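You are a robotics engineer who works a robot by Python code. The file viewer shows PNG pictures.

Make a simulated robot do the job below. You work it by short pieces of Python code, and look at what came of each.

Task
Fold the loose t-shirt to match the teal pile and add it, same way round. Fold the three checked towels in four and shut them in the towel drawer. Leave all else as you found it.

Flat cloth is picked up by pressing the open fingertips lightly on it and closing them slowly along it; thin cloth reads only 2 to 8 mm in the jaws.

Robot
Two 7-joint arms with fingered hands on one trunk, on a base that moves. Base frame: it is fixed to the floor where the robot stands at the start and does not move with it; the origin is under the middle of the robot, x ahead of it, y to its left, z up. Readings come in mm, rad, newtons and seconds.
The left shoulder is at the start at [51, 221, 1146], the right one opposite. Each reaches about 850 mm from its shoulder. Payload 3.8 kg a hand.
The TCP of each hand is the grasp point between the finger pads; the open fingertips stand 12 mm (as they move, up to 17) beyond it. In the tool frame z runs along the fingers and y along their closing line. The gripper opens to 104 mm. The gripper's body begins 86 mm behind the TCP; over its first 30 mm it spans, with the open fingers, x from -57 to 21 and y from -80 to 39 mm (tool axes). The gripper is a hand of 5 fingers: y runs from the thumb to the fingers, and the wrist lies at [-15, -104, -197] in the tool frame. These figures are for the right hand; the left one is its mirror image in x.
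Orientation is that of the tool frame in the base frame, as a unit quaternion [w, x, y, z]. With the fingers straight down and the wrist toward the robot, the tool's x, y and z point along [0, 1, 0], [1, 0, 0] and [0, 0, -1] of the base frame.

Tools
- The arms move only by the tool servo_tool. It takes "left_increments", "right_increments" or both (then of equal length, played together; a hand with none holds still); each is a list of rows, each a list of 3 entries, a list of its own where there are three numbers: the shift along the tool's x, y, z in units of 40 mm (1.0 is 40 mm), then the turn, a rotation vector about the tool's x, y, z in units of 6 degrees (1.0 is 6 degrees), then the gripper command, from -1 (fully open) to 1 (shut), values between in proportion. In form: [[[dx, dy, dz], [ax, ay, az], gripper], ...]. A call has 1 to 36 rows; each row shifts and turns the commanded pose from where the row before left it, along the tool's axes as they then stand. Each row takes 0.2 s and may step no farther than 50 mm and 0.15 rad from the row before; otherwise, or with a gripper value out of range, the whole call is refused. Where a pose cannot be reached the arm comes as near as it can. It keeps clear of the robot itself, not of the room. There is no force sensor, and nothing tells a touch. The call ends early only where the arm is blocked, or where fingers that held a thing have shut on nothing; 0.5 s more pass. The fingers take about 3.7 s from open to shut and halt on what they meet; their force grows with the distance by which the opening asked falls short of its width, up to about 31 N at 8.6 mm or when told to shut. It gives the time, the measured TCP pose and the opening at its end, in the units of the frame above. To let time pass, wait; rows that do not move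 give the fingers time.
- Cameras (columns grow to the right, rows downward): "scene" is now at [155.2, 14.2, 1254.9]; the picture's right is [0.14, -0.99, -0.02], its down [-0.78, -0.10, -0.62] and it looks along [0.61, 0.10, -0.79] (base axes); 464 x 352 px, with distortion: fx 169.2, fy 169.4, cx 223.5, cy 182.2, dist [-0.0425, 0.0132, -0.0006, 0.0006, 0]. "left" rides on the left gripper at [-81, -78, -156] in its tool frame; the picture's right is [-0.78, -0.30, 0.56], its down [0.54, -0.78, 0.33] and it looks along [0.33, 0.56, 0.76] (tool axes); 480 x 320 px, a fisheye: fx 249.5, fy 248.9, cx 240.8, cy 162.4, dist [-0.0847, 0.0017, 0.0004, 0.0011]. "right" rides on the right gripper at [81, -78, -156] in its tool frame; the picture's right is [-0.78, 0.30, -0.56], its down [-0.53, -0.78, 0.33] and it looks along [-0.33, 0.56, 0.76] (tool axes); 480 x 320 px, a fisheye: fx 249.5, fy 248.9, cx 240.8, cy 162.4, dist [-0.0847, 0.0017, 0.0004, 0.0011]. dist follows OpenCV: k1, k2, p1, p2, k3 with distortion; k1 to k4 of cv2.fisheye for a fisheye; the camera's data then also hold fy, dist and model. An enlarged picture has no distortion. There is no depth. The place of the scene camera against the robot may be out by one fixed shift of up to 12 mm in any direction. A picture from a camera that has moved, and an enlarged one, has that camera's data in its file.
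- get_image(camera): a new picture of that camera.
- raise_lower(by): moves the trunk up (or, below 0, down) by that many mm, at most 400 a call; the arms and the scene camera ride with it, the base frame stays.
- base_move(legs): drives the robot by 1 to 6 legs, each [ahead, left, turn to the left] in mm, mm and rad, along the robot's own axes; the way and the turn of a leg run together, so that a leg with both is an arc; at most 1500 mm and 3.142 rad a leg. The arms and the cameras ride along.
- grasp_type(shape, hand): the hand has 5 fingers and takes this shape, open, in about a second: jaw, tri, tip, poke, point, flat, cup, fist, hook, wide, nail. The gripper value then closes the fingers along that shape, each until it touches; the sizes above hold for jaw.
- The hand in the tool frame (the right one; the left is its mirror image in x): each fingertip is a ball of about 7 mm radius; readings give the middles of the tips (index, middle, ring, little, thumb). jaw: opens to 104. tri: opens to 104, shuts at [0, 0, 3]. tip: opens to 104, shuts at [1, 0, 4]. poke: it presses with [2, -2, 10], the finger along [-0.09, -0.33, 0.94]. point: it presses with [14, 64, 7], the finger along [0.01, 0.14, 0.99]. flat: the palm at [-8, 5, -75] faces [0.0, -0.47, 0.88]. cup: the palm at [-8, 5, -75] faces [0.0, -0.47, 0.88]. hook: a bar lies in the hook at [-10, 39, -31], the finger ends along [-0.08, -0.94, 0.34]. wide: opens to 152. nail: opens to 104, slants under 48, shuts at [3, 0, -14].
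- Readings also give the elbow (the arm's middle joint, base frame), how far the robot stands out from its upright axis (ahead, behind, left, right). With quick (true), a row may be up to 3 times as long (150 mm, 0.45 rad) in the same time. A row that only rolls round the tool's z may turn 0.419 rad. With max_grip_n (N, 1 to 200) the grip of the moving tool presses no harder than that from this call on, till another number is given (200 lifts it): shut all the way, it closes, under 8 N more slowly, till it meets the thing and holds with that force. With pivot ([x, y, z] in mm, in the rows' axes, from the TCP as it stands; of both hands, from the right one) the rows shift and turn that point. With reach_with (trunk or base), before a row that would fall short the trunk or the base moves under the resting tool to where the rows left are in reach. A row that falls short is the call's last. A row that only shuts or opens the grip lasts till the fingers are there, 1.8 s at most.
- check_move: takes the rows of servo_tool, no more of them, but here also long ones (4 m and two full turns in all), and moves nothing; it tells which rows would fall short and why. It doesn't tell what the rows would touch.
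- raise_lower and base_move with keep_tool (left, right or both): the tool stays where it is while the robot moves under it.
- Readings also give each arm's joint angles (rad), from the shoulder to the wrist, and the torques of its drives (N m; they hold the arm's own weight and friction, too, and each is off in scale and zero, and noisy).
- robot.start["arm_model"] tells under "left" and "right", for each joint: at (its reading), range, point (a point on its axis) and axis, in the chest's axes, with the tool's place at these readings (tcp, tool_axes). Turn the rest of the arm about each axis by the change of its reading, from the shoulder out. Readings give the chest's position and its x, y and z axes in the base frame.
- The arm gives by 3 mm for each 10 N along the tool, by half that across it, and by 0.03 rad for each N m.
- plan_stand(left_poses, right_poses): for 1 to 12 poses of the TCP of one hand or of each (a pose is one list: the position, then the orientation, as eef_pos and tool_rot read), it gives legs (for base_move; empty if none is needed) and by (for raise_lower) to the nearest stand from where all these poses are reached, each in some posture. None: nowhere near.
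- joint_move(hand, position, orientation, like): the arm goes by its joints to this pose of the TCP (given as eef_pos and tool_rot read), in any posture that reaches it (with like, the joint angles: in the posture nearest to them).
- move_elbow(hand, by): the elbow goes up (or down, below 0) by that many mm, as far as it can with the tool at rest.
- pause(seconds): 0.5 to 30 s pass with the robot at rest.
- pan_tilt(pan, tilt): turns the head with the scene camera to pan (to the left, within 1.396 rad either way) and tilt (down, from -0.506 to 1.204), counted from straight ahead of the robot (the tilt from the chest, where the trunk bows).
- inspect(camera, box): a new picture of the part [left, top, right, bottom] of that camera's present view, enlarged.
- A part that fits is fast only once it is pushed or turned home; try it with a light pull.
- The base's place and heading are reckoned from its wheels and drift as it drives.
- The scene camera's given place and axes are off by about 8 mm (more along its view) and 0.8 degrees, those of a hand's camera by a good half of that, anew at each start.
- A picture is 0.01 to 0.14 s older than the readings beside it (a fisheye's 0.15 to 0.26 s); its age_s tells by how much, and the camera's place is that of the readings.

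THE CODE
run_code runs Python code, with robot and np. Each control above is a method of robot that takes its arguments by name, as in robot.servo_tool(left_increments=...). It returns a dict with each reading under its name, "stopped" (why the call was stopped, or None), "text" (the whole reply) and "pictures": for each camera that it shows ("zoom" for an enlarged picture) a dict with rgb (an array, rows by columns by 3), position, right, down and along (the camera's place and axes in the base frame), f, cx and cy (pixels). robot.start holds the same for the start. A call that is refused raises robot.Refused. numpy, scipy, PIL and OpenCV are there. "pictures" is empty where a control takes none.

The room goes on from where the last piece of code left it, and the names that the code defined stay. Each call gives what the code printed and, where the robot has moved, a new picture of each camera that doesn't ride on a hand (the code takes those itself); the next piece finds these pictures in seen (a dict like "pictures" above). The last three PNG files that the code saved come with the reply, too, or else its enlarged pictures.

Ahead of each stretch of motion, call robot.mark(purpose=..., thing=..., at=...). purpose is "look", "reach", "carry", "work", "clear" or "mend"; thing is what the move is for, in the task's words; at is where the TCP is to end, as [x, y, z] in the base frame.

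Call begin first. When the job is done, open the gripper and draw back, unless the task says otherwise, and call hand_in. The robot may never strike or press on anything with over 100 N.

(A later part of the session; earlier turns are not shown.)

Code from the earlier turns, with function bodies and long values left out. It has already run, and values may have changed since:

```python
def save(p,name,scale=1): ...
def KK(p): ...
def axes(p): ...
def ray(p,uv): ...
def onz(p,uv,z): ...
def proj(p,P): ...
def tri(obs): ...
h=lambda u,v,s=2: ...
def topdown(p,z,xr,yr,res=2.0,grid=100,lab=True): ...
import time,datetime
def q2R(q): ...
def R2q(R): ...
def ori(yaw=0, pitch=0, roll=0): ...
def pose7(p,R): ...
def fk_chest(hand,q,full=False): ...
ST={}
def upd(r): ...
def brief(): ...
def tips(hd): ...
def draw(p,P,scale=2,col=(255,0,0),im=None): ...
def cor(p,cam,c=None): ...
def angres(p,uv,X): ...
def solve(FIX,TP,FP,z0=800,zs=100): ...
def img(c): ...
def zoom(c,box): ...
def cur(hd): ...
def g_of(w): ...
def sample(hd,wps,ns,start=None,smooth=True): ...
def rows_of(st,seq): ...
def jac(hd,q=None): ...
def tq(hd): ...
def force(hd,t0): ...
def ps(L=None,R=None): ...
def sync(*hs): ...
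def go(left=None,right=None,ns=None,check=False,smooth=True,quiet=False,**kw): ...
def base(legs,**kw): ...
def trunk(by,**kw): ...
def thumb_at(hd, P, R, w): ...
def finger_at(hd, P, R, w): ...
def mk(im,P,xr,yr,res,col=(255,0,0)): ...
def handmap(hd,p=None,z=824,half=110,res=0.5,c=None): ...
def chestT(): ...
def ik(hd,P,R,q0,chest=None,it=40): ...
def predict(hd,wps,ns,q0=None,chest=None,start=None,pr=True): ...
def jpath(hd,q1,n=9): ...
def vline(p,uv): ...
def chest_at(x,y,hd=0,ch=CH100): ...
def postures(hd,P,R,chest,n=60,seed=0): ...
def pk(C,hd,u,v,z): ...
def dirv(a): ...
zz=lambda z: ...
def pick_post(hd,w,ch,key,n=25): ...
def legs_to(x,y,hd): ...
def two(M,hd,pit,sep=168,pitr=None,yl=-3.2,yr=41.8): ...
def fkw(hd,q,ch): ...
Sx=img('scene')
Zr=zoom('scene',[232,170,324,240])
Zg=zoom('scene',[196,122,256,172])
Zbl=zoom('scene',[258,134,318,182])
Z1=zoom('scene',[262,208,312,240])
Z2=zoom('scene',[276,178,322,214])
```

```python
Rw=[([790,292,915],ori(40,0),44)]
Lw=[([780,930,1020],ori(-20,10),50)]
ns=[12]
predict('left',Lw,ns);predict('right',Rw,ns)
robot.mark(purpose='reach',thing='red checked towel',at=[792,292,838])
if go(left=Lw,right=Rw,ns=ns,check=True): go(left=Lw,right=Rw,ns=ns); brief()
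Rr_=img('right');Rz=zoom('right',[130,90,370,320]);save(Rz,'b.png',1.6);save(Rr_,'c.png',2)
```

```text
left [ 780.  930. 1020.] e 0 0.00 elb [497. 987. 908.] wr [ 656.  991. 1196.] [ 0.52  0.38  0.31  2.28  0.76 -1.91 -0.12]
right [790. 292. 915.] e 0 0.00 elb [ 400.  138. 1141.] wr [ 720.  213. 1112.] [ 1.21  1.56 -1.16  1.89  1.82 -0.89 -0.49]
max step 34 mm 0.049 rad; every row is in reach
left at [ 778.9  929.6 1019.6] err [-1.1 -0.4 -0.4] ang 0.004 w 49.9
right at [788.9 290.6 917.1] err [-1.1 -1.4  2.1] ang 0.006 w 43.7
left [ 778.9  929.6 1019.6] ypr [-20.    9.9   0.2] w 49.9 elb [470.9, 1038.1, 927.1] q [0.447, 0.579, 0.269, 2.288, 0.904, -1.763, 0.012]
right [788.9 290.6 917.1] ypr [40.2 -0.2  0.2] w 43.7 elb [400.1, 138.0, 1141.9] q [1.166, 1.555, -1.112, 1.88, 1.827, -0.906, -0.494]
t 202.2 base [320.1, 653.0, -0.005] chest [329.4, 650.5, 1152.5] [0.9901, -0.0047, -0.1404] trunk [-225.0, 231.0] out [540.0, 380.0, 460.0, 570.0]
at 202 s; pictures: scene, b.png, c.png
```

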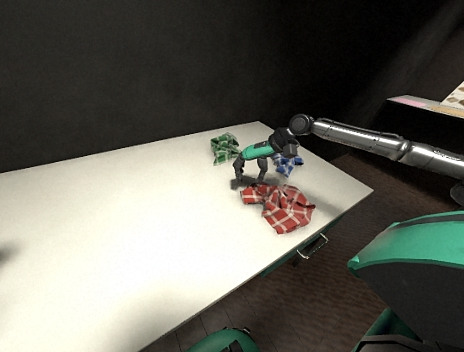

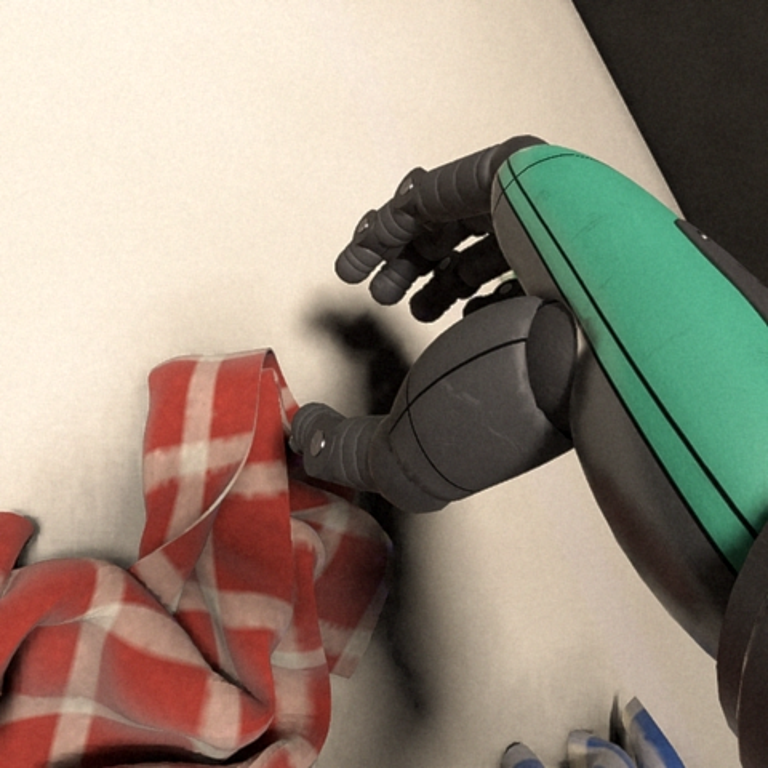

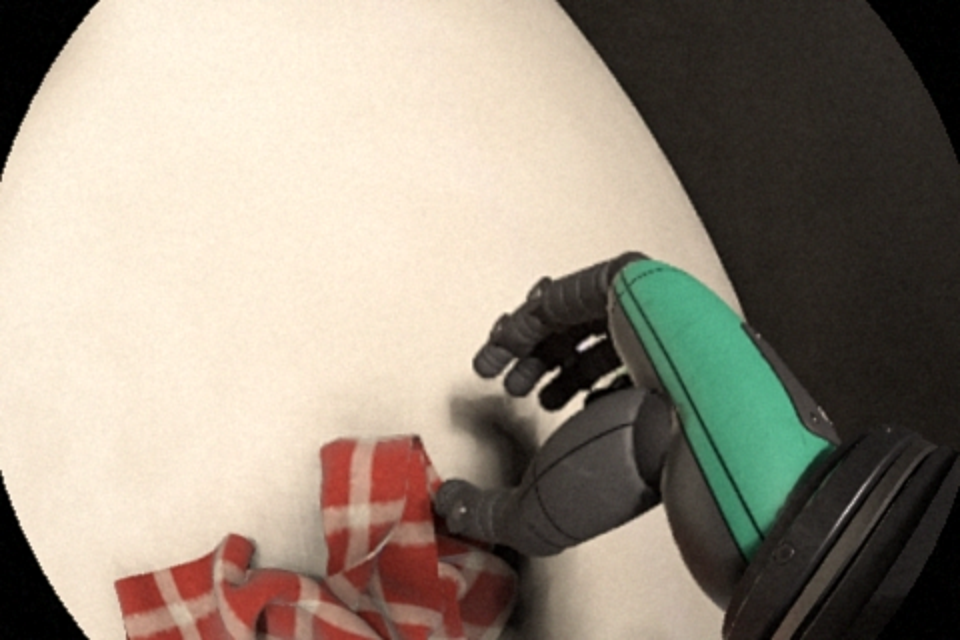

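```python
Za_=zoom('right',[200,250,280,320]);Zb_=zoom('right',[45,255,135,320]);Zs=zoom('scene',[232,172,292,217])
save(Za_,'a.png',1.5);save(Zb_,'b.png',1.5);save(Zs,'c.png',2)
```

```text
at 202 s; pictures: a.png, b.png, c.png
```

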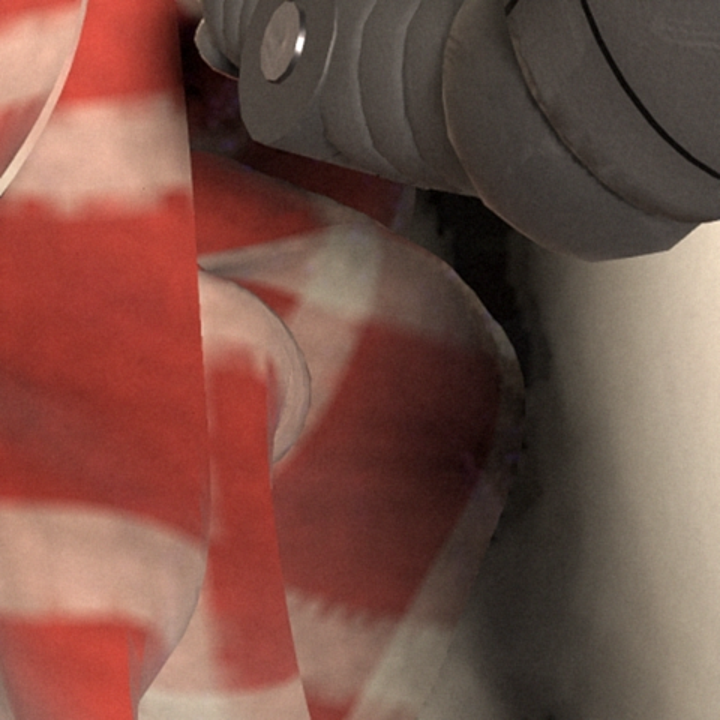

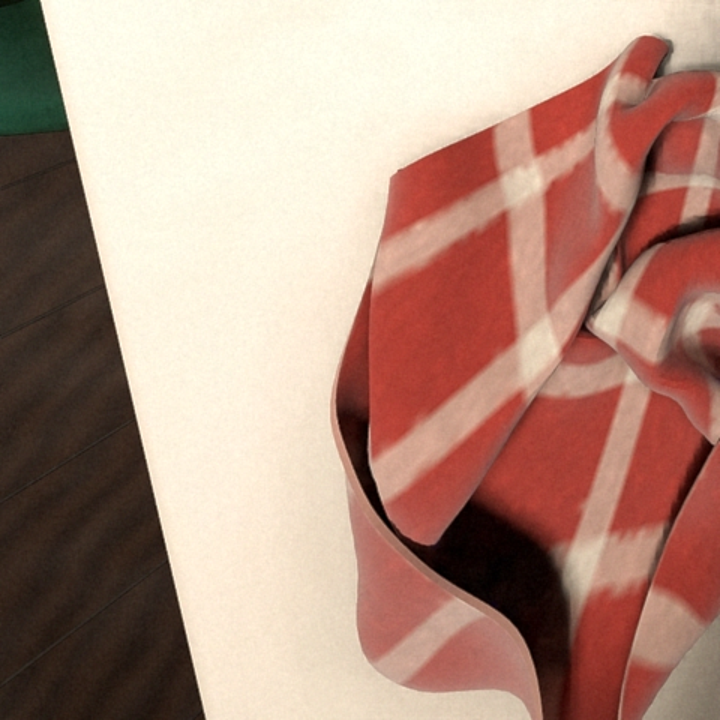

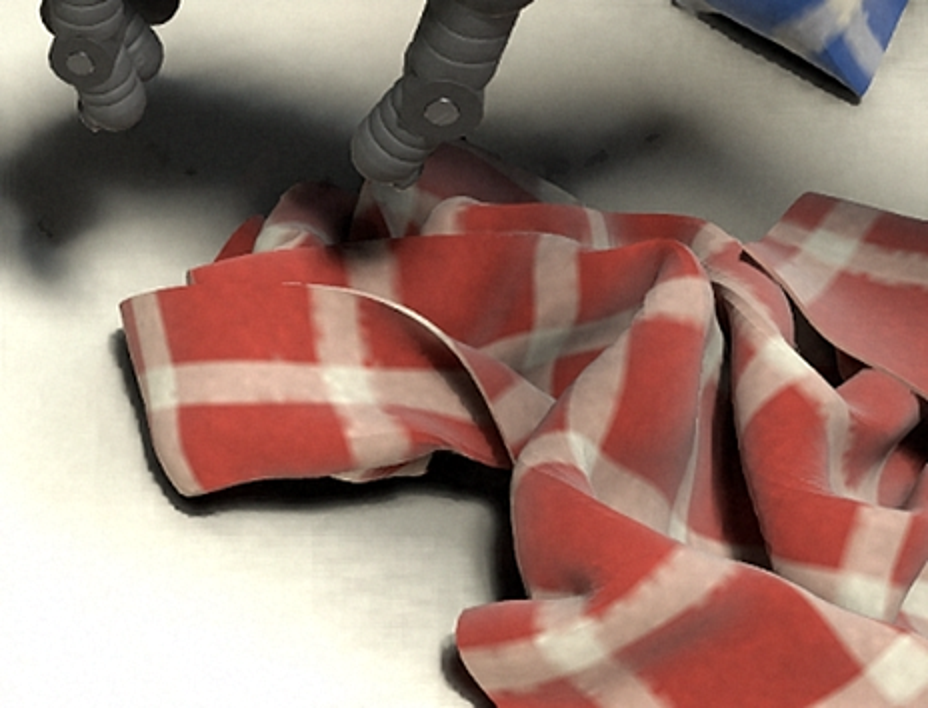

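```python
B,e=tri([(Zs,h(121,303)),(Rz,h(268,349,1.6))]);print(B,e, tri([(Zs,h(188,495)),(Rz,h(152,372,1.6))]))
sync()
R1=ori(40,0);d=dirv(40);c=np.array([B[0],B[1],0])-d*16
Rw=[(c+zz(862),R1,44),(c+zz(834),R1,44),(c-d*6+zz(833),R1,12),(c-d*8+zz(833),R1,0),(None,None,0),(c-d*10+zz(930),ori(40,5),0)]
ns=[3,3,6,2,3,5]
robot.mark(purpose='carry',thing='red checked towel',at=[820,590,1330])
if go(right=Rw,ns=ns,check=True): go(right=Rw,ns=ns); print(ST['right_fingertips'])
save(img('right'),'c.png',1.5);save(zoom('scene',[200,130,340,240]),'b.png',2)
```

```text
[811.301 295.54  826.209] [3.9, 3.9] (array([759.947, 308.382, 815.388]), [4.0, 4.0])
max step 30 mm 0.017 rad; every row is in reach
STOPPED: stopped in row 22 (right hand): the held thing left the tool; the commanded pose is now the measured one
right at [792.7 279.6 930.5] err [1.3 0.8 0.5] ang 0.012 w 0.0
time: 207.8
left_eef_pos: [779.7, 930.2, 1019.0]
left_tool_rot: [0.071, 0.816, 0.572, 0.052]
left_grip_width: 49.9
left_shape: jaw
left_fingertips: [[-6.1, 30.9, 3.1], [10.7, 31.0, 4.0], [27.5, 32.7, 0.1], [42.8, 34.5, -11.7], [-0.3, -32.9, 3.8]]
left_joint angles: [0.447, 0.581, 0.269, 2.286, 0.902, -1.761, 0.012]
left_joint torques: [12.35, 7.04, 5.4, 2.63, -0.01, 0.93, -0.07]
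left_elbow: [470.9, 1038.1, 927.1]
right_eef_pos: [792.7, 279.6, 930.5]
right_tool_rot: [0.02, 0.423, 0.905, 0.034]
right_grip_width: 0.0
right_shape: jaw
right_fingertips: [[6.6, 4.6, 3.2], [-12.1, 3.2, 2.0], [-27.4, 
[[6.6, 4.6, 3.2], [-12.1, 3.2, 2.0], [-27.4, 1.8, 0.0], [-42.6, 5.1, -11.4], [-1.4, 9.9, -4.1]]
at 208 s; pictures: scene, c.png, b.png
```

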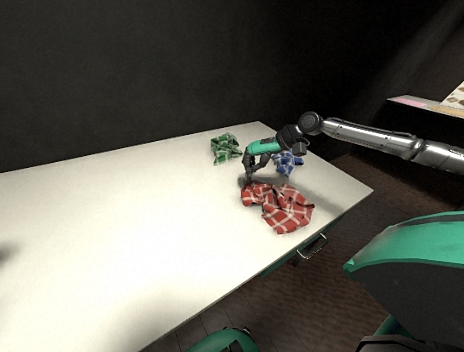

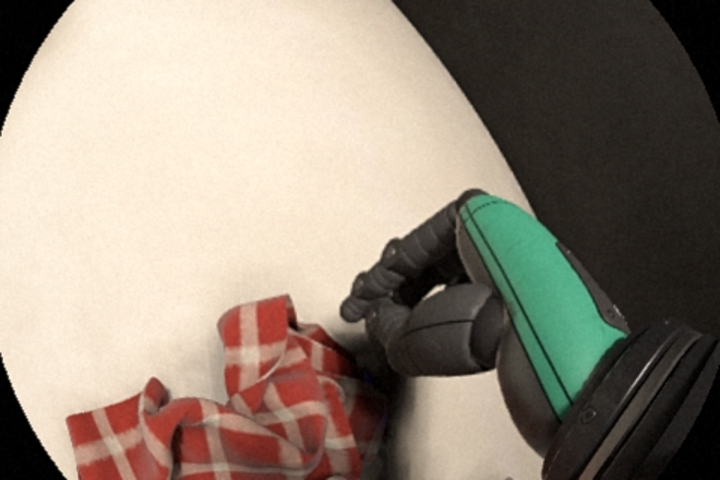

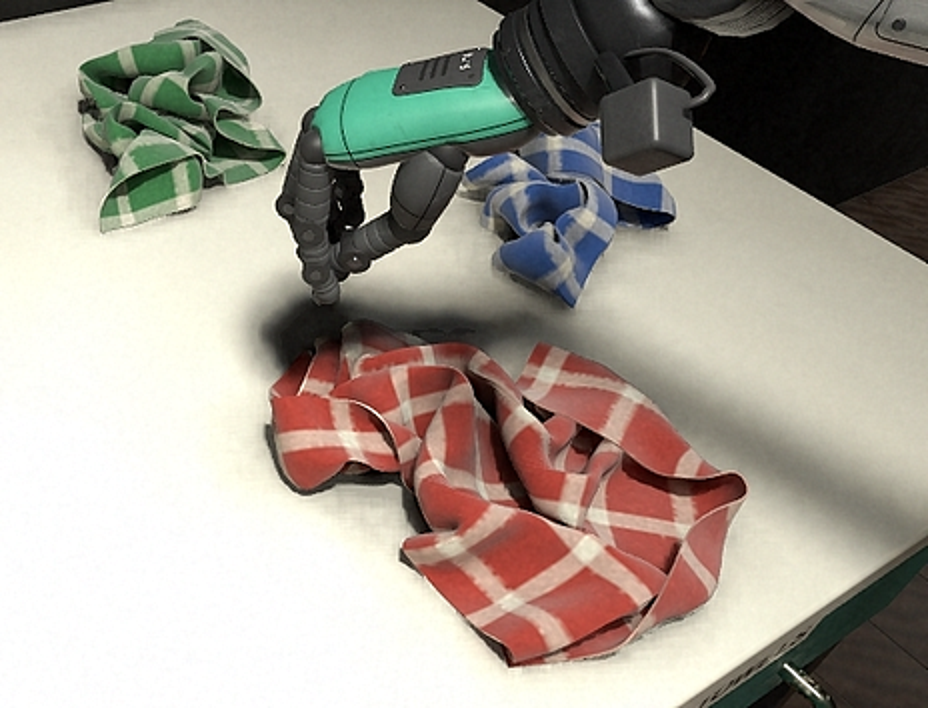

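```python
robot.mark(purpose='mend',thing='red checked towel',at=[775,280,831])
R1=ori(15,0);d=dirv(15);c=np.array([776,281,0.])
Rw=[(c+zz(885),R1,62),(c+zz(831),R1,62),(c+zz(830),R1,12),(c+zz(830),R1,0),(None,None,0),(c+zz(930),ori(15,5),0)]
ns=[12,5,10,2,3,5]
if go(right=Rw,ns=ns,check=True): go(right=Rw,ns=ns); print(ST['right_fingertips'])
save(img('right'),'c.png',1.5);save(zoom('scene',[200,130,340,240]),'b.png',2)
```

```text
Traceback (most recent call last):
  File "code76", line 6, in <module>
    if go(right=Rw,ns=ns,check=True): go(right=Rw,ns=ns); print(ST['right_fingertips'])
       ~~^^^^^^^^^^^^^^^^^^^^^^^^^^^
  File "code18", line 12, in go
    r=robot.check_move(**args); t=' | '.join(l for l in r['text'].split('\n') if 'fingertips at' not in l)
Refused: the rows must be a list of 1 to 36 entries
at 208 s; pictures: none, as the robot has not moved
```

```python
ns=[10,4,10,2,3,5]
if go(right=Rw,ns=ns,check=True): go(right=Rw,ns=ns); print(ST['right_fingertips'])
save(img('right'),'c.png',1.5);save(zoom('scene',[200,130,340,240]),'b.png',2)
```

```text
max step 31 mm 0.044 rad; every row is in reach
right at [775.6 280.7 930.4] err [-0.4 -0.3  0.4] ang 0.003 w 6.7
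[[0.4, 14.3, 4.0], [-10.4, 11.2, 4.3], [-28.1, 6.6, 0.6], [-42.5, 7.4, -11.8], [2.0, -2.2, 0.0]]
at 218 s; pictures: scene, c.png, b.png
```

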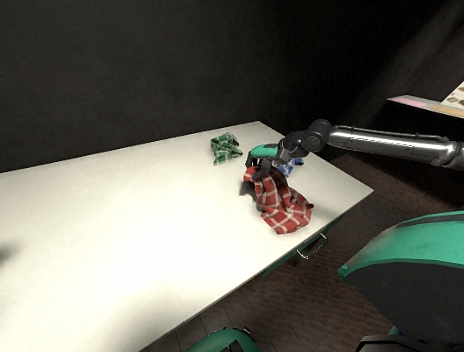

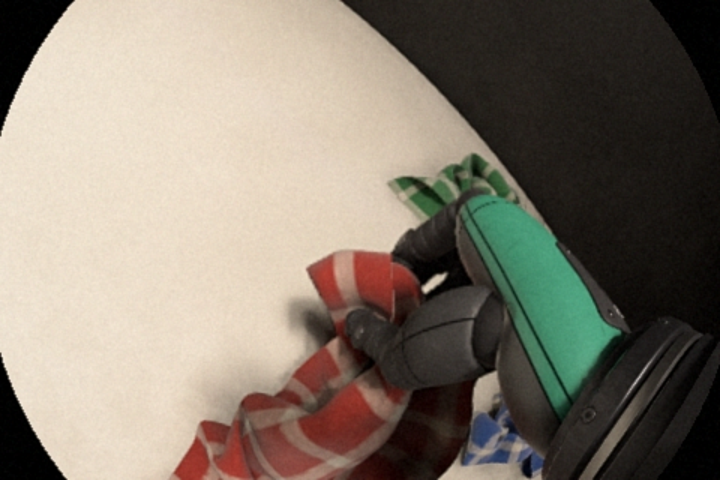

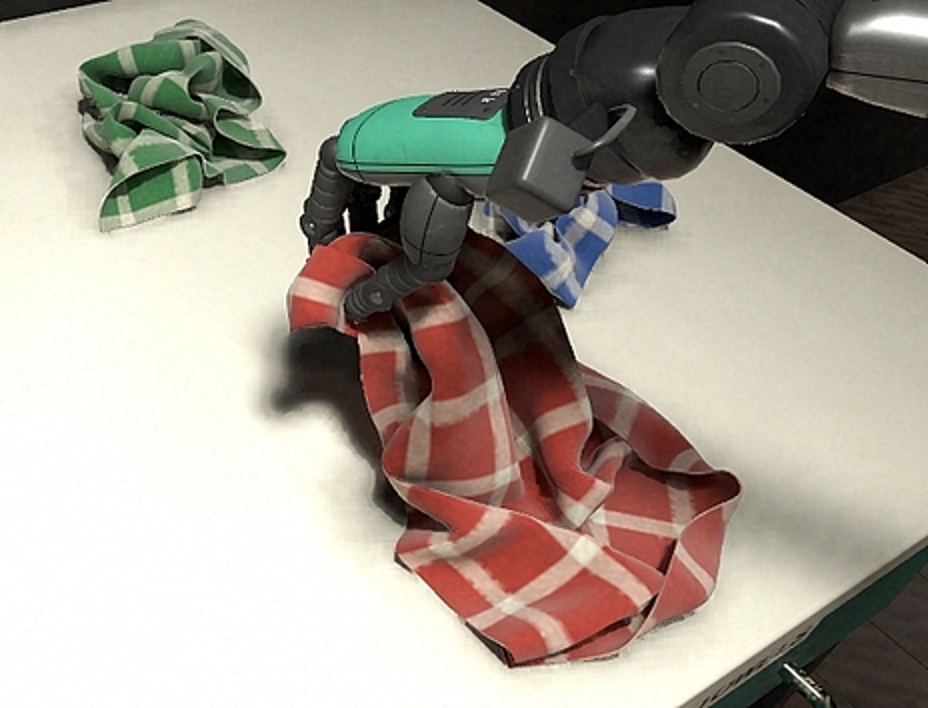

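```python
robot.mark(purpose='carry',thing='red checked towel',at=[850,600,1320])
Rw=[([770,330,1150],ori(20,22),0),([850,600,1320],ori(35,45),0)];ns=[8,12]
predict('right',Rw,ns)
if go(right=Rw,ns=ns,check=True): go(right=Rw,ns=ns)
upd(robot.pan_tilt(pan=0.0,tilt=0.3));brief()
Sx=img('scene');save(Sx,'a.png',2);save(zoom('scene',[150,50,350,300]),'b.png',2)
```

```text
right [ 770.  330. 1150.] e 0 0.00 elb [ 323.  143. 1192.] wr [ 615.  258. 1294.] [ 1.28  1.84 -0.71  2.2   1.8  -0.83  0.15]
right [ 850.  600. 1320.] e 0 0.00 elb [ 597.  246. 1156.] wr [ 684.  465. 1386.] [ 1.65  0.74 -0.73  1.95  1.08 -1.09  0.56]
max step 34 mm 0.040 rad; every row is in reach
right at [ 850.7  601.6 1320.5] err [0.7 1.6 0.5] ang 0.002 w 6.5
left [ 780.   930.1 1018.9] ypr [-20.    9.9   0.2] w 49.9 elb [470.9, 1038.1, 927.1] q [0.447, 0.581, 0.269, 2.286, 0.902, -1.761, 0.01]
right [ 849.7  599.6 1320.1] ypr [34.8 45.3  0.2] w 6.5 elb [594.0, 242.0, 1159.0] q [1.67, 0.759, -0.756, 1.958, 1.089, -1.073, 0.578]
t 224.3 base [320.1, 653.0, -0.005] chest [330.3, 650.8, 1152.7] [0.99, -0.0046, -0.1408] trunk [-225.0, 231.0] out [560.0, 380.0, 460.0, 480.0]
at 225 s; pictures: scene, a.png, b.png
```

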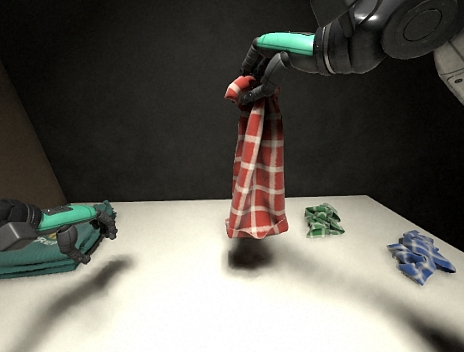

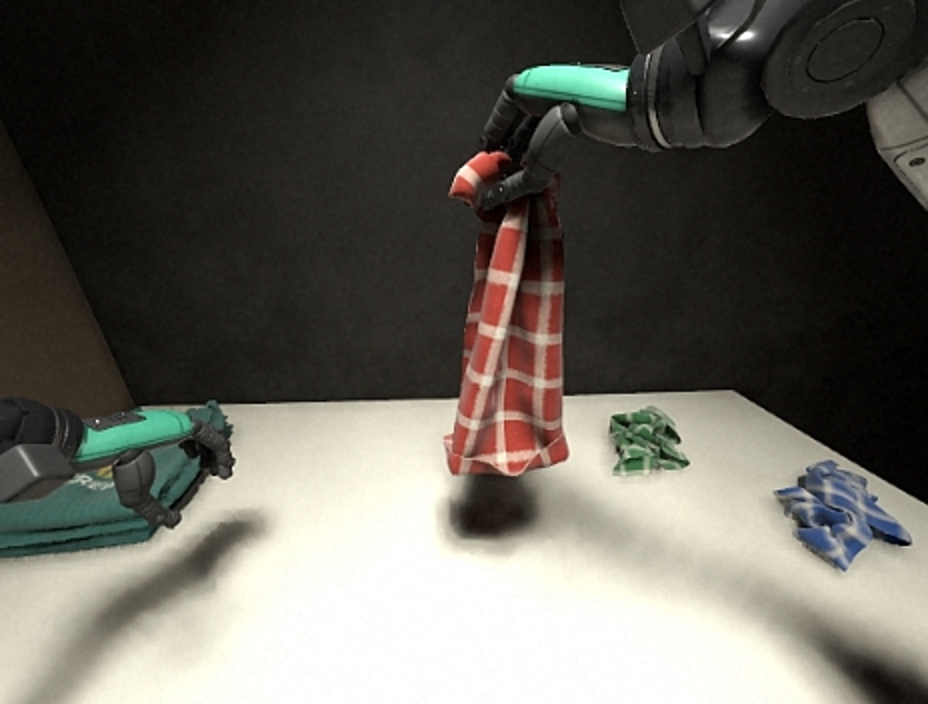

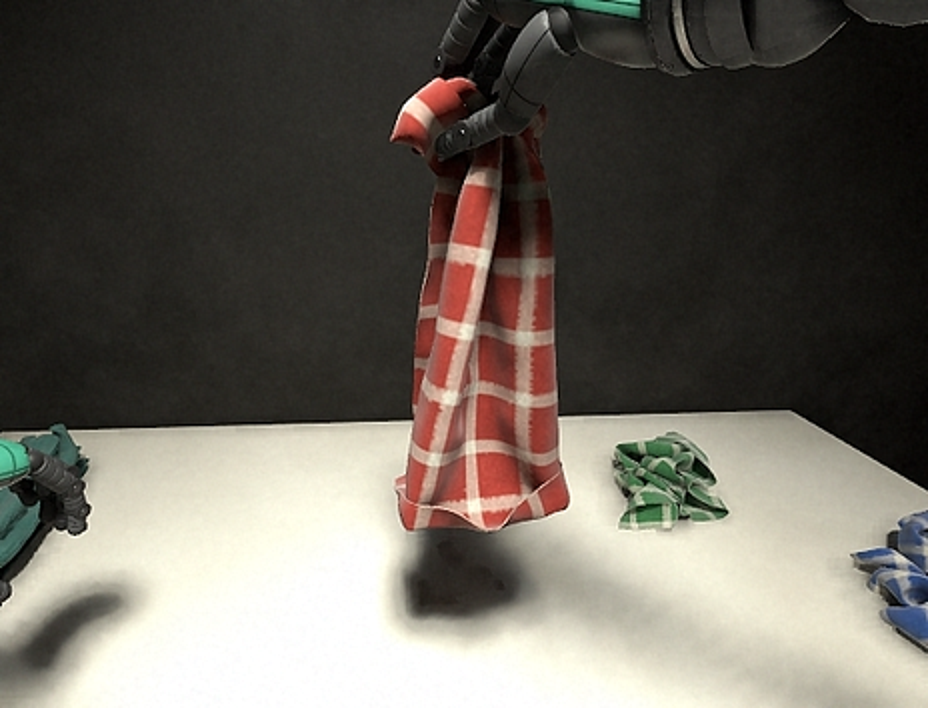

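```python
Zs=zoom('scene',[212,185,302,255]);save(Zs,'a.png',2)
Ll=img('left');save(Ll,'b.png',2);print(proj(Ll,[[850,600,980],[850,600,1100]]))
Rr_=img('right');save(Rr_,'c.png',2)
```

```text
[[385.211   7.37 ]
 [350.046 -58.563]]
at 227 s; pictures: a.png, b.png, c.png
```

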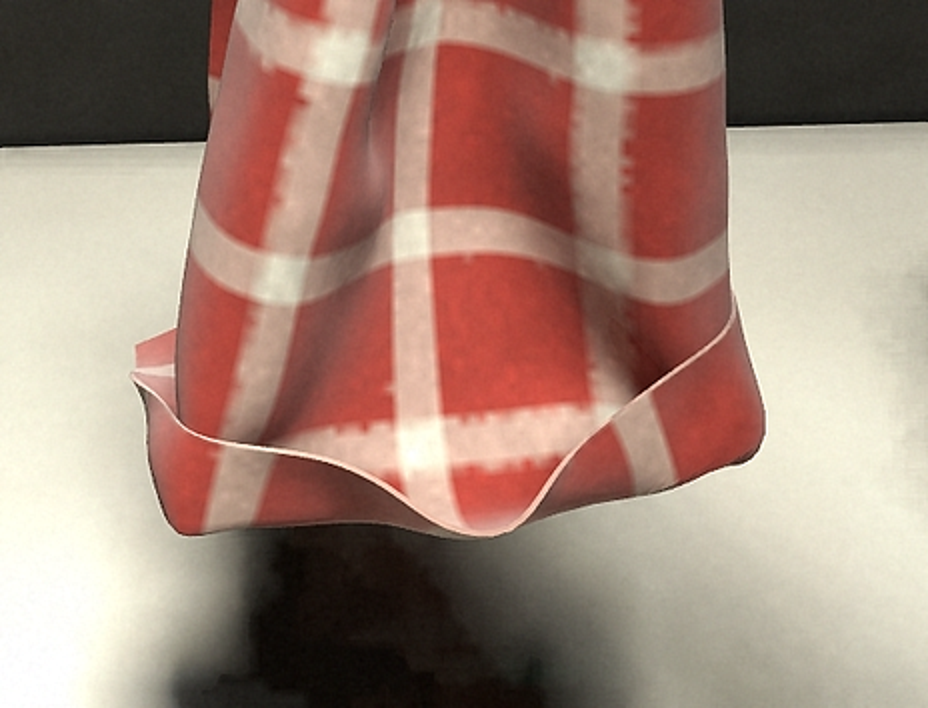

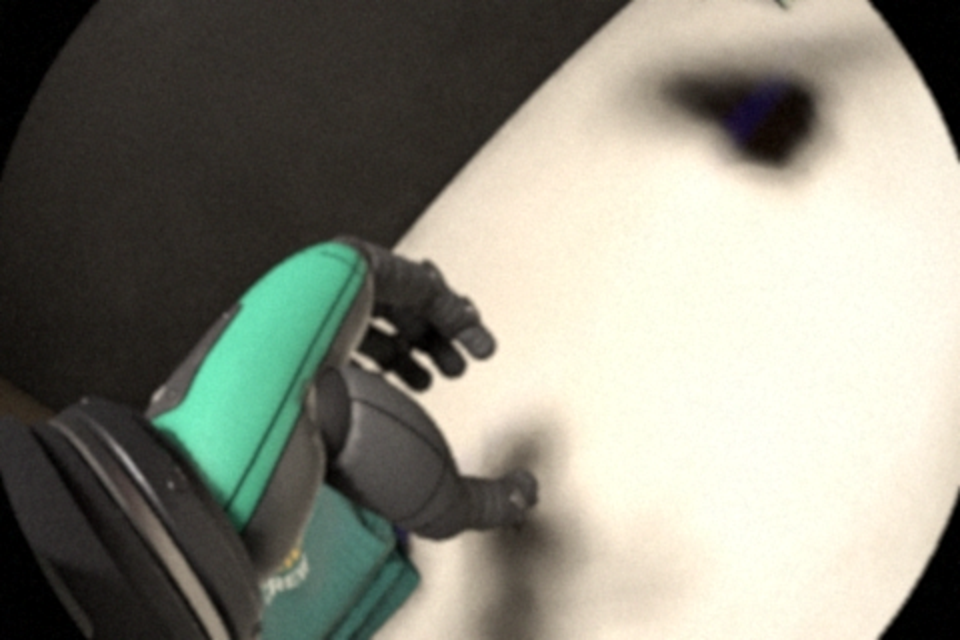

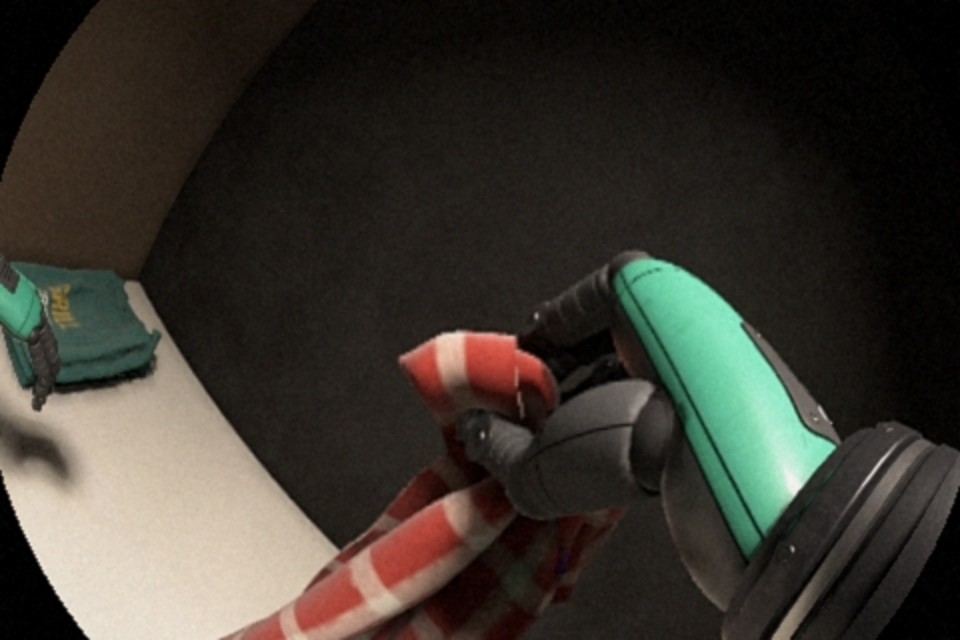

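```python
v=ray(Zs,h(135,345))[0];o=Zs['position']
for xx in (850,880,910): print(o+v*(xx-o[0])/v[0])
Lw=[([870,760,1000],ori(0,0,-65),50)];ns=[10]
predict('left',Lw,ns)
robot.mark(purpose='reach',thing='red checked towel',at=[880,660,990])
if go(left=Lw,ns=ns,check=True): go(left=Lw,ns=ns)
Ll=img('left');save(Ll,'b.png',2);u=proj(Ll,[[870,630,990]])[0];print(u)
Lz=zoom('left',[u[0]-75,max(0,u[1]-75),u[0]+75,u[1]+75]);save(Lz,'c.png',1.6);Zs=zoom('scene',[200,185,302,262]);save(Zs,'a.png',2)
```

```text
[ 850.     641.677 1038.551]
[ 880.     640.799 1015.609]
[910.    639.921 992.667]
left [ 870.  760. 1000.] e 0 0.00 elb [500. 886. 884.] wr [ 766.  945. 1070.] [ 0.5   0.03  0.2   1.9   0.95 -1.46  0.53]
max step 19 mm 0.117 rad; every row is in reach
left at [871.  760.4 999.4] err [ 1.   0.4 -0.6] ang 0.007 w 49.9
[333.295 205.15 ]
at 230 s; pictures: scene, b.png, c.png, a.png
```

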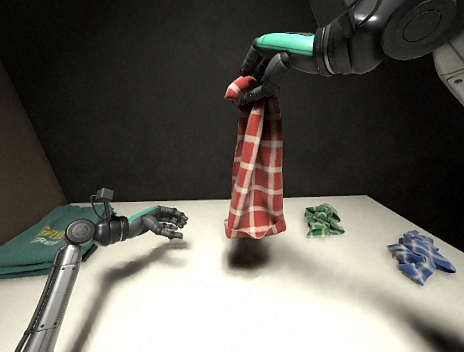

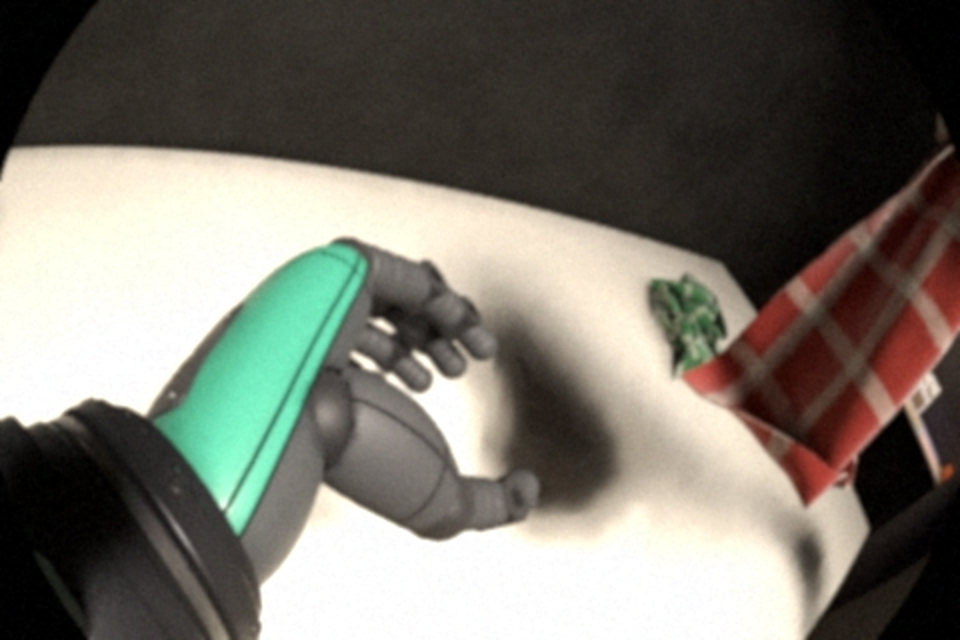

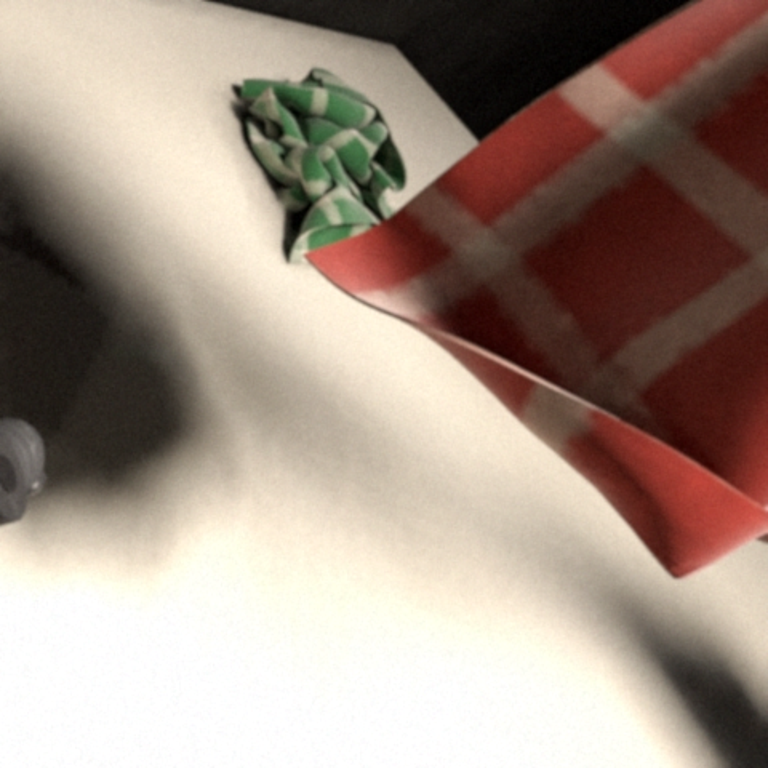

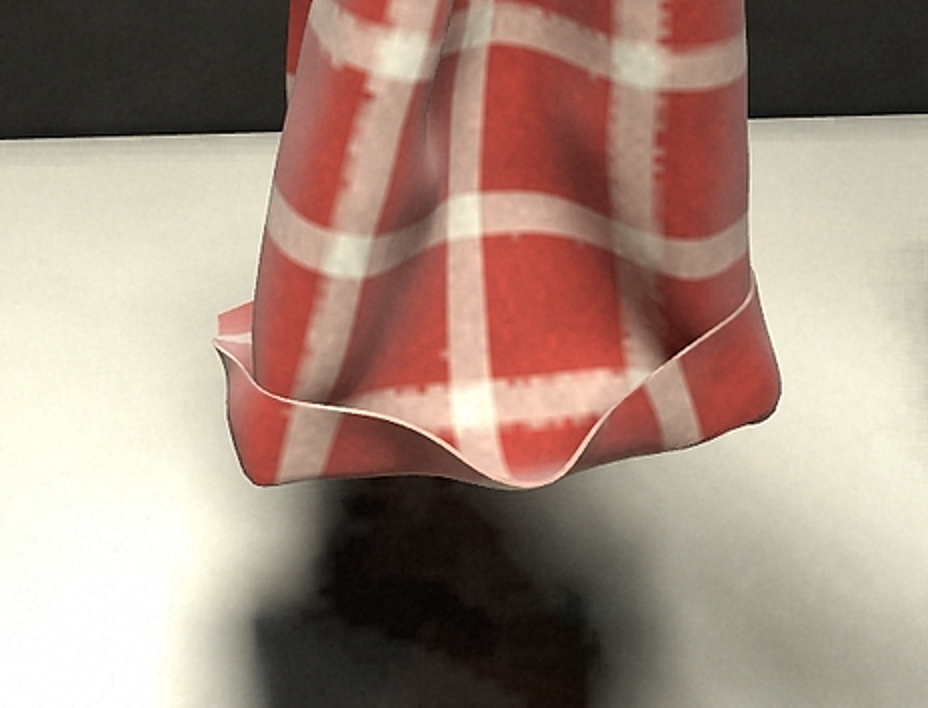

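```python
for a,b in (((305,257),(219,316)),((385,220),(252,302)),((575,80),(288,85)),((680,576),(262,485)),((372,303),(214,342))):
    print(tri([(Lz,h(*a,1.6)),(Zs,h(*b))]))
```

```text
(array([ 876.611,  642.086, 1016.597]), [1.1, 1.1])
(array([ 871.936,  631.453, 1032.733]), [5.0, 5.0])
(array([ 879.29 ,  621.825, 1095.121]), [2.3, 2.3])
(array([ 776.066,  634.051, 1044.534]), [0.1, 0.1])
(array([ 854.262,  643.911, 1025.841]), [0.2, 0.2])
at 230 s; pictures: none, as the robot has not moved
```

```python
Rw=[([835,590,1325],ori(92,42),0)];Lw=[([880,720,1035],ori(-33,0,-85),50)];ns=[12]
predict('left',Lw,ns);predict('right',Rw,ns)
if go(left=Lw,right=Rw,ns=ns,check=True): go(left=Lw,right=Rw,ns=ns)
def aim(cam,P,half,p=None):
    p=img(cam) if p is None else p;u=proj(p,[P])[0];H,W=p['rgb'].shape[:2];hx=half*(464/352 if cam=='scene' else 1)
    return zoom(cam,[max(0,u[0]-hx),max(0,u[1]-half),min(W,u[0]+hx),min(H,u[1]+half)])
time.sleep(1.0)
Lz=aim('left',[825,640,1040],80);Zs=aim('scene',[825,640,1040],45);save(Lz,'c.png',1.6);save(Zs,'a.png',2)
```

```text
left [ 880.  720. 1035.] e 0 0.00 elb [585. 908. 950.] wr [ 900.  943. 1037.] [ 0.86  0.12  0.07  1.2   1.57 -1.63  0.3 ]
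right [ 835.  590. 1325.] e 0 0.00 elb [ 639.  317. 1163.] wr [ 857.  381. 1402.] [ 1.68  0.44 -0.54  1.15  2.13 -1.49 -0.66]
max step 5 mm 0.083 rad; every row is in reach
left at [ 881.1  720.4 1035. ] err [1.1 0.4 0. ] ang 0.004 w 49.9
right at [ 834.9  589.4 1324.9] err [-0.1 -0.6 -0.1] ang 0.005 w 6.0
at 234 s; pictures: scene, c.png, a.png
```

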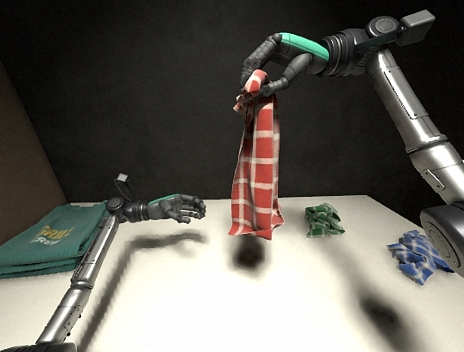

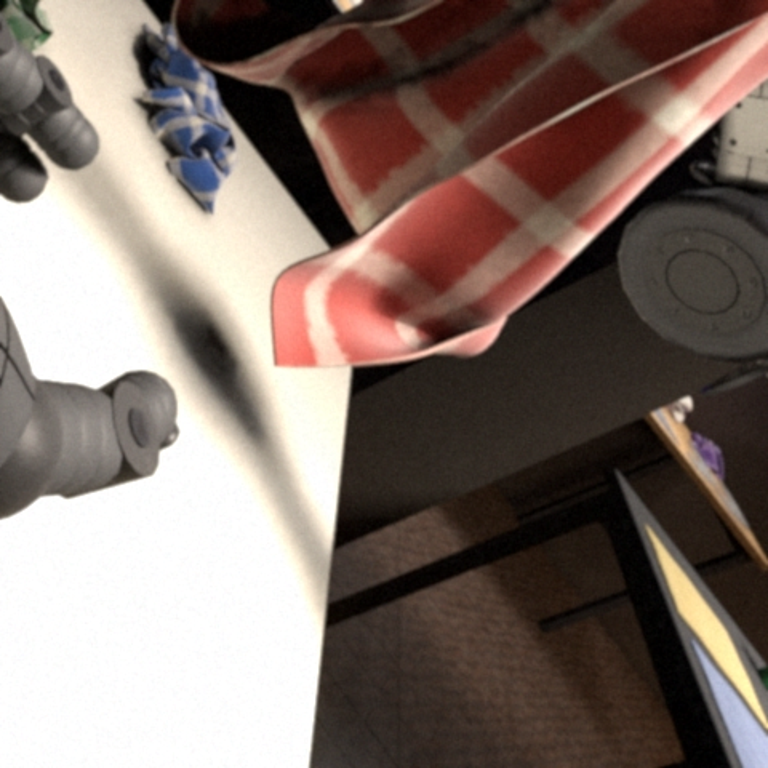

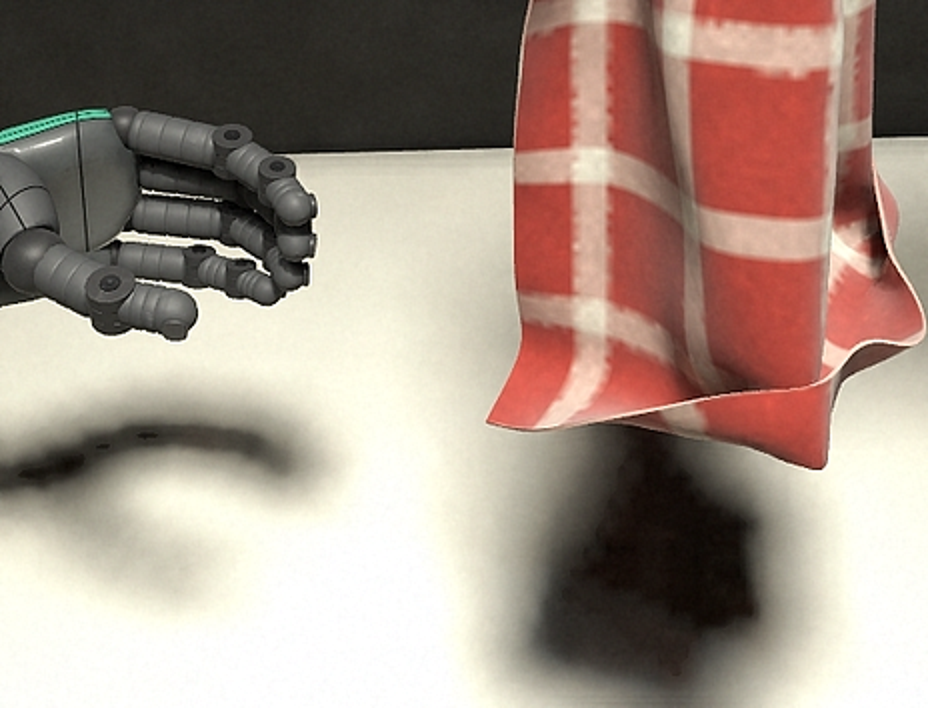

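```python
PP=[]
for a,b in (((276,364),(487,423)),((355,247),(522,308)),((475,166),(516,165)),((335,365),(548,428)),((548,225),(592,168)),((415,322),(592,315))):
    P,e=tri([(Lz,h(*a,1.6)),(Zs,h(*b))]);PP.append(P);print(P.round(),e)
print(tips('left').round())
```

```text
[ 813.  635. 1021.] [0.4, 0.4]
[ 827.  623. 1058.] [2.4, 2.4]
[ 832.  626. 1103.] [0.5, 0.5]
[ 799.  617. 1031.] [1.1, 1.1]
[ 805.  608. 1112.] [5.9, 5.9]
[ 800.  608. 1064.] [7.8, 7.8]
[[ 905.  700. 1041.]
 [ 905.  701. 1024.]
 [ 910.  704. 1008.]
 [ 918.  714.  993.]
 [ 851.  735. 1035.]]
at 234 s; pictures: none, as the robot has not moved
```

```python
Rl=ori(-45,0,-85);tgt=np.array([808,615,1041.]);ap=Rl[:,2]
Lw=[(tgt-ap*55,Rl,38),(tgt,Rl,38),(tgt,Rl,12),(tgt,Rl,0),(None,None,0)];ns=[5,5,4,2,3]
predict('left',Lw,ns)
if go(left=Lw,ns=ns,check=True): go(left=Lw,ns=ns);print(ST['left_fingertips'])
Lz=aim('left',tgt,80);Zs=aim('scene',tgt,45);save(Lz,'c.png',1.6);save(Zs,'a.png',2)
```

```text
left [ 847.  654. 1046.] e 0 0.00 elb [597. 899. 961.] wr [ 913.  868. 1048.] [ 0.92  0.12 -0.17  1.16  1.73 -1.61  0.3 ]
left [ 808.  615. 1041.] e 0 0.00 elb [570. 889. 932.] wr [ 874.  829. 1043.] [ 0.79  0.08 -0.21  1.38  1.69 -1.53  0.39]
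left [ 808.  615. 1041.] e 0 0.00 elb [570. 889. 932.] wr [ 874.  829. 1043.] [ 0.79  0.08 -0.21  1.38  1.69 -1.53  0.39]
left [ 808.  615. 1041.] e 0 0.00 elb [570. 889. 932.] wr [ 874.  829. 1043.] [ 0.79  0.08 -0.21  1.38  1.69 -1.53  0.39]
left [ 808.  615. 1041.] e 0 0.00 elb [570. 889. 932.] wr [ 874.  829. 1043.] [ 0.79  0.08 -0.21  1.38  1.69 -1.53  0.39]
max step 17 mm 0.042 rad; every row is in reach
left at [ 808.7  615.1 1040.4] err [ 0.7  0.1 -0.6] ang 0.003 w 2.4
[[-7.7, 9.8, 3.8], [12.1, 5.8, 1.5], [28.2, 4.6, 0.3], [43.3, 6.2, -11.9], [0.6, 3.4, -2.5]]
at 240 s; pictures: scene, c.png, a.png
```

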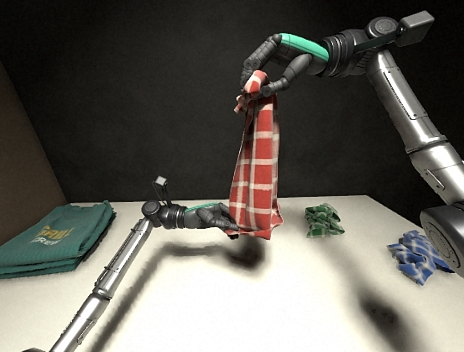

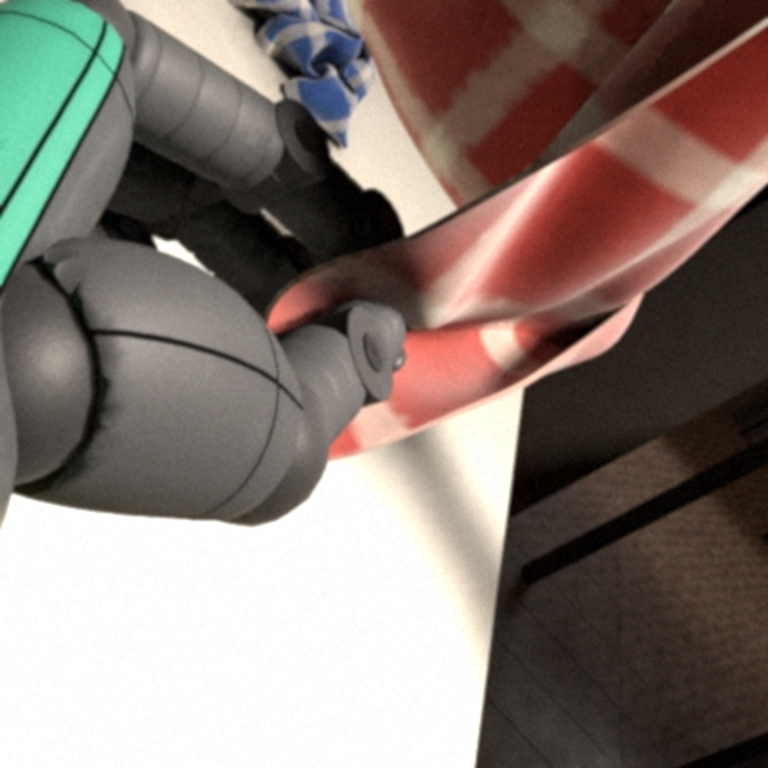

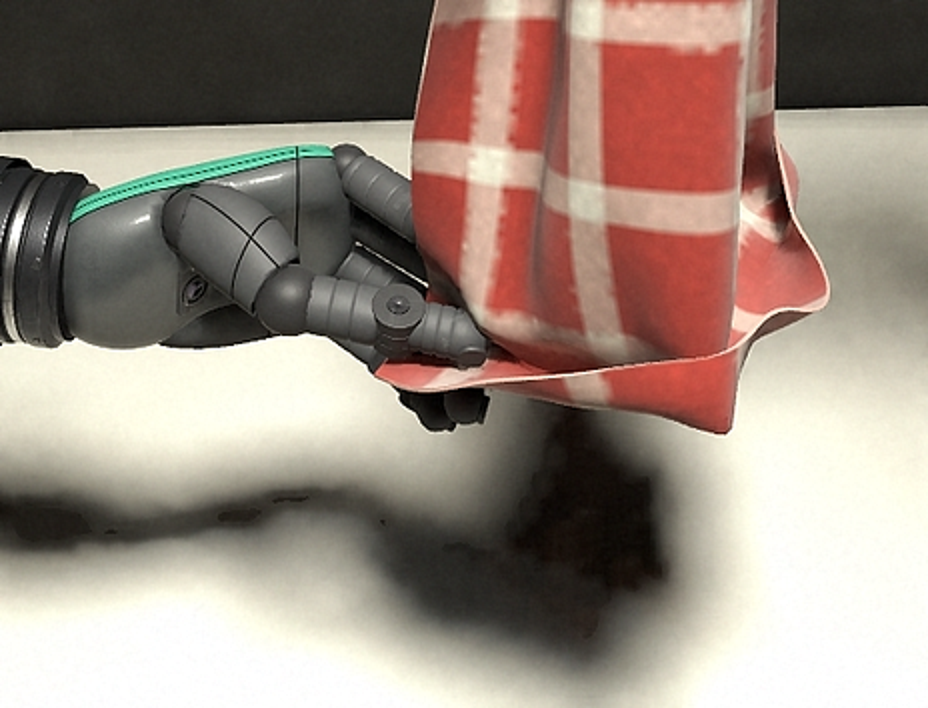

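```python
robot.mark(purpose='work',thing='red checked towel',at=[860,670,1340])
Lw=[([835,720,1200],ori(-35,15,-55),0),([845,715,1260],ori(-30,25,-45),0),([860,670,1340],ori(-25,35,-35),0)]
Rw=[([850,490,1230],ori(60,35,15),0),([855,470,1200],ori(48,28,30),46),([860,390,1120],ori(25,5,65),46)]
ns=[9,8,8]
predict('left',Lw,ns);predict('right',Rw,ns)
if go(left=Lw,right=Rw,ns=ns,check=True): go(left=Lw,right=Rw,ns=ns);brief()
time.sleep(1.5)
Zs=zoom('scene',[100,50,360,290]);save(Zs,'a.png',2);Rr_=img('right');save(Rr_,'b.png',2)
```

```text
left [ 835.  720. 1200.] e 0 0.00 elb [ 610.  997. 1033.] wr [ 828.  932. 1270.] [ 1.16  0.47 -0.26  1.59  1.71 -1.45  0.4 ]
left [ 845.  715. 1260.] e 0 0.00 elb [ 620. 1001. 1063.] wr [ 791.  920. 1333.] [ 1.28  0.49 -0.28  1.67  1.55 -1.36  0.43]
left [ 860.  670. 1340.] e 0 0.00 elb [ 643.  978. 1121.] wr [ 756.  857. 1405.] [ 1.51  0.42 -0.41  1.65  1.27 -1.27  0.54]
right [ 850.  490. 1230.] e 0 0.00 elb [ 574.  225. 1103.] wr [ 810.  290. 1323.] [ 1.38  0.82 -0.5   1.5   2.04 -1.33 -0.38]
right [ 855.  470. 1200.] e 0 0.00 elb [ 566.  218. 1098.] wr [ 825.  270. 1295.] [ 1.34  0.85 -0.53  1.44  2.07 -1.36 -0.23]
right [ 860.  390. 1120.] e 0 0.00 elb [ 528.  195. 1072.] wr [ 838.  176. 1180.] [ 1.13  0.98 -0.54  1.27  2.27 -1.41  0.11]
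max step 29 mm 0.092 rad; every row is in reach
left at [ 859.7  669.9 1339.8] err [-0.3 -0.1 -0.2] ang 0.008 w 2.2
right at [ 860.8  389.4 1119.7] err [ 0.8 -0.6 -0.3] ang 0.005 w 43.4
left [ 859.7  669.9 1339.8] ypr [-24.8  35.3 -35.4] w 2.2 elb [643.2, 976.0, 1118.0] q [1.501, 0.41, -0.4, 1.662, 1.265, -1.265, 0.532]
right [ 860.8  389.4 1119.7] ypr [25.2  5.1 64.8] w 43.4 elb [529.0, 196.0, 1071.8] q [1.126, 0.972, -0.529, 1.264, 2.258, -1.417, 0.108]
t 246.6 base [320.1, 653.0, -0.005] chest [330.0, 650.3, 1153.4] [0.9902, -0.0047, -0.1399] trunk [-225.0, 231.0] out [620.0, 380.0, 400.0, 520.0]
at 249 s; pictures: scene, a.png, b.png
```

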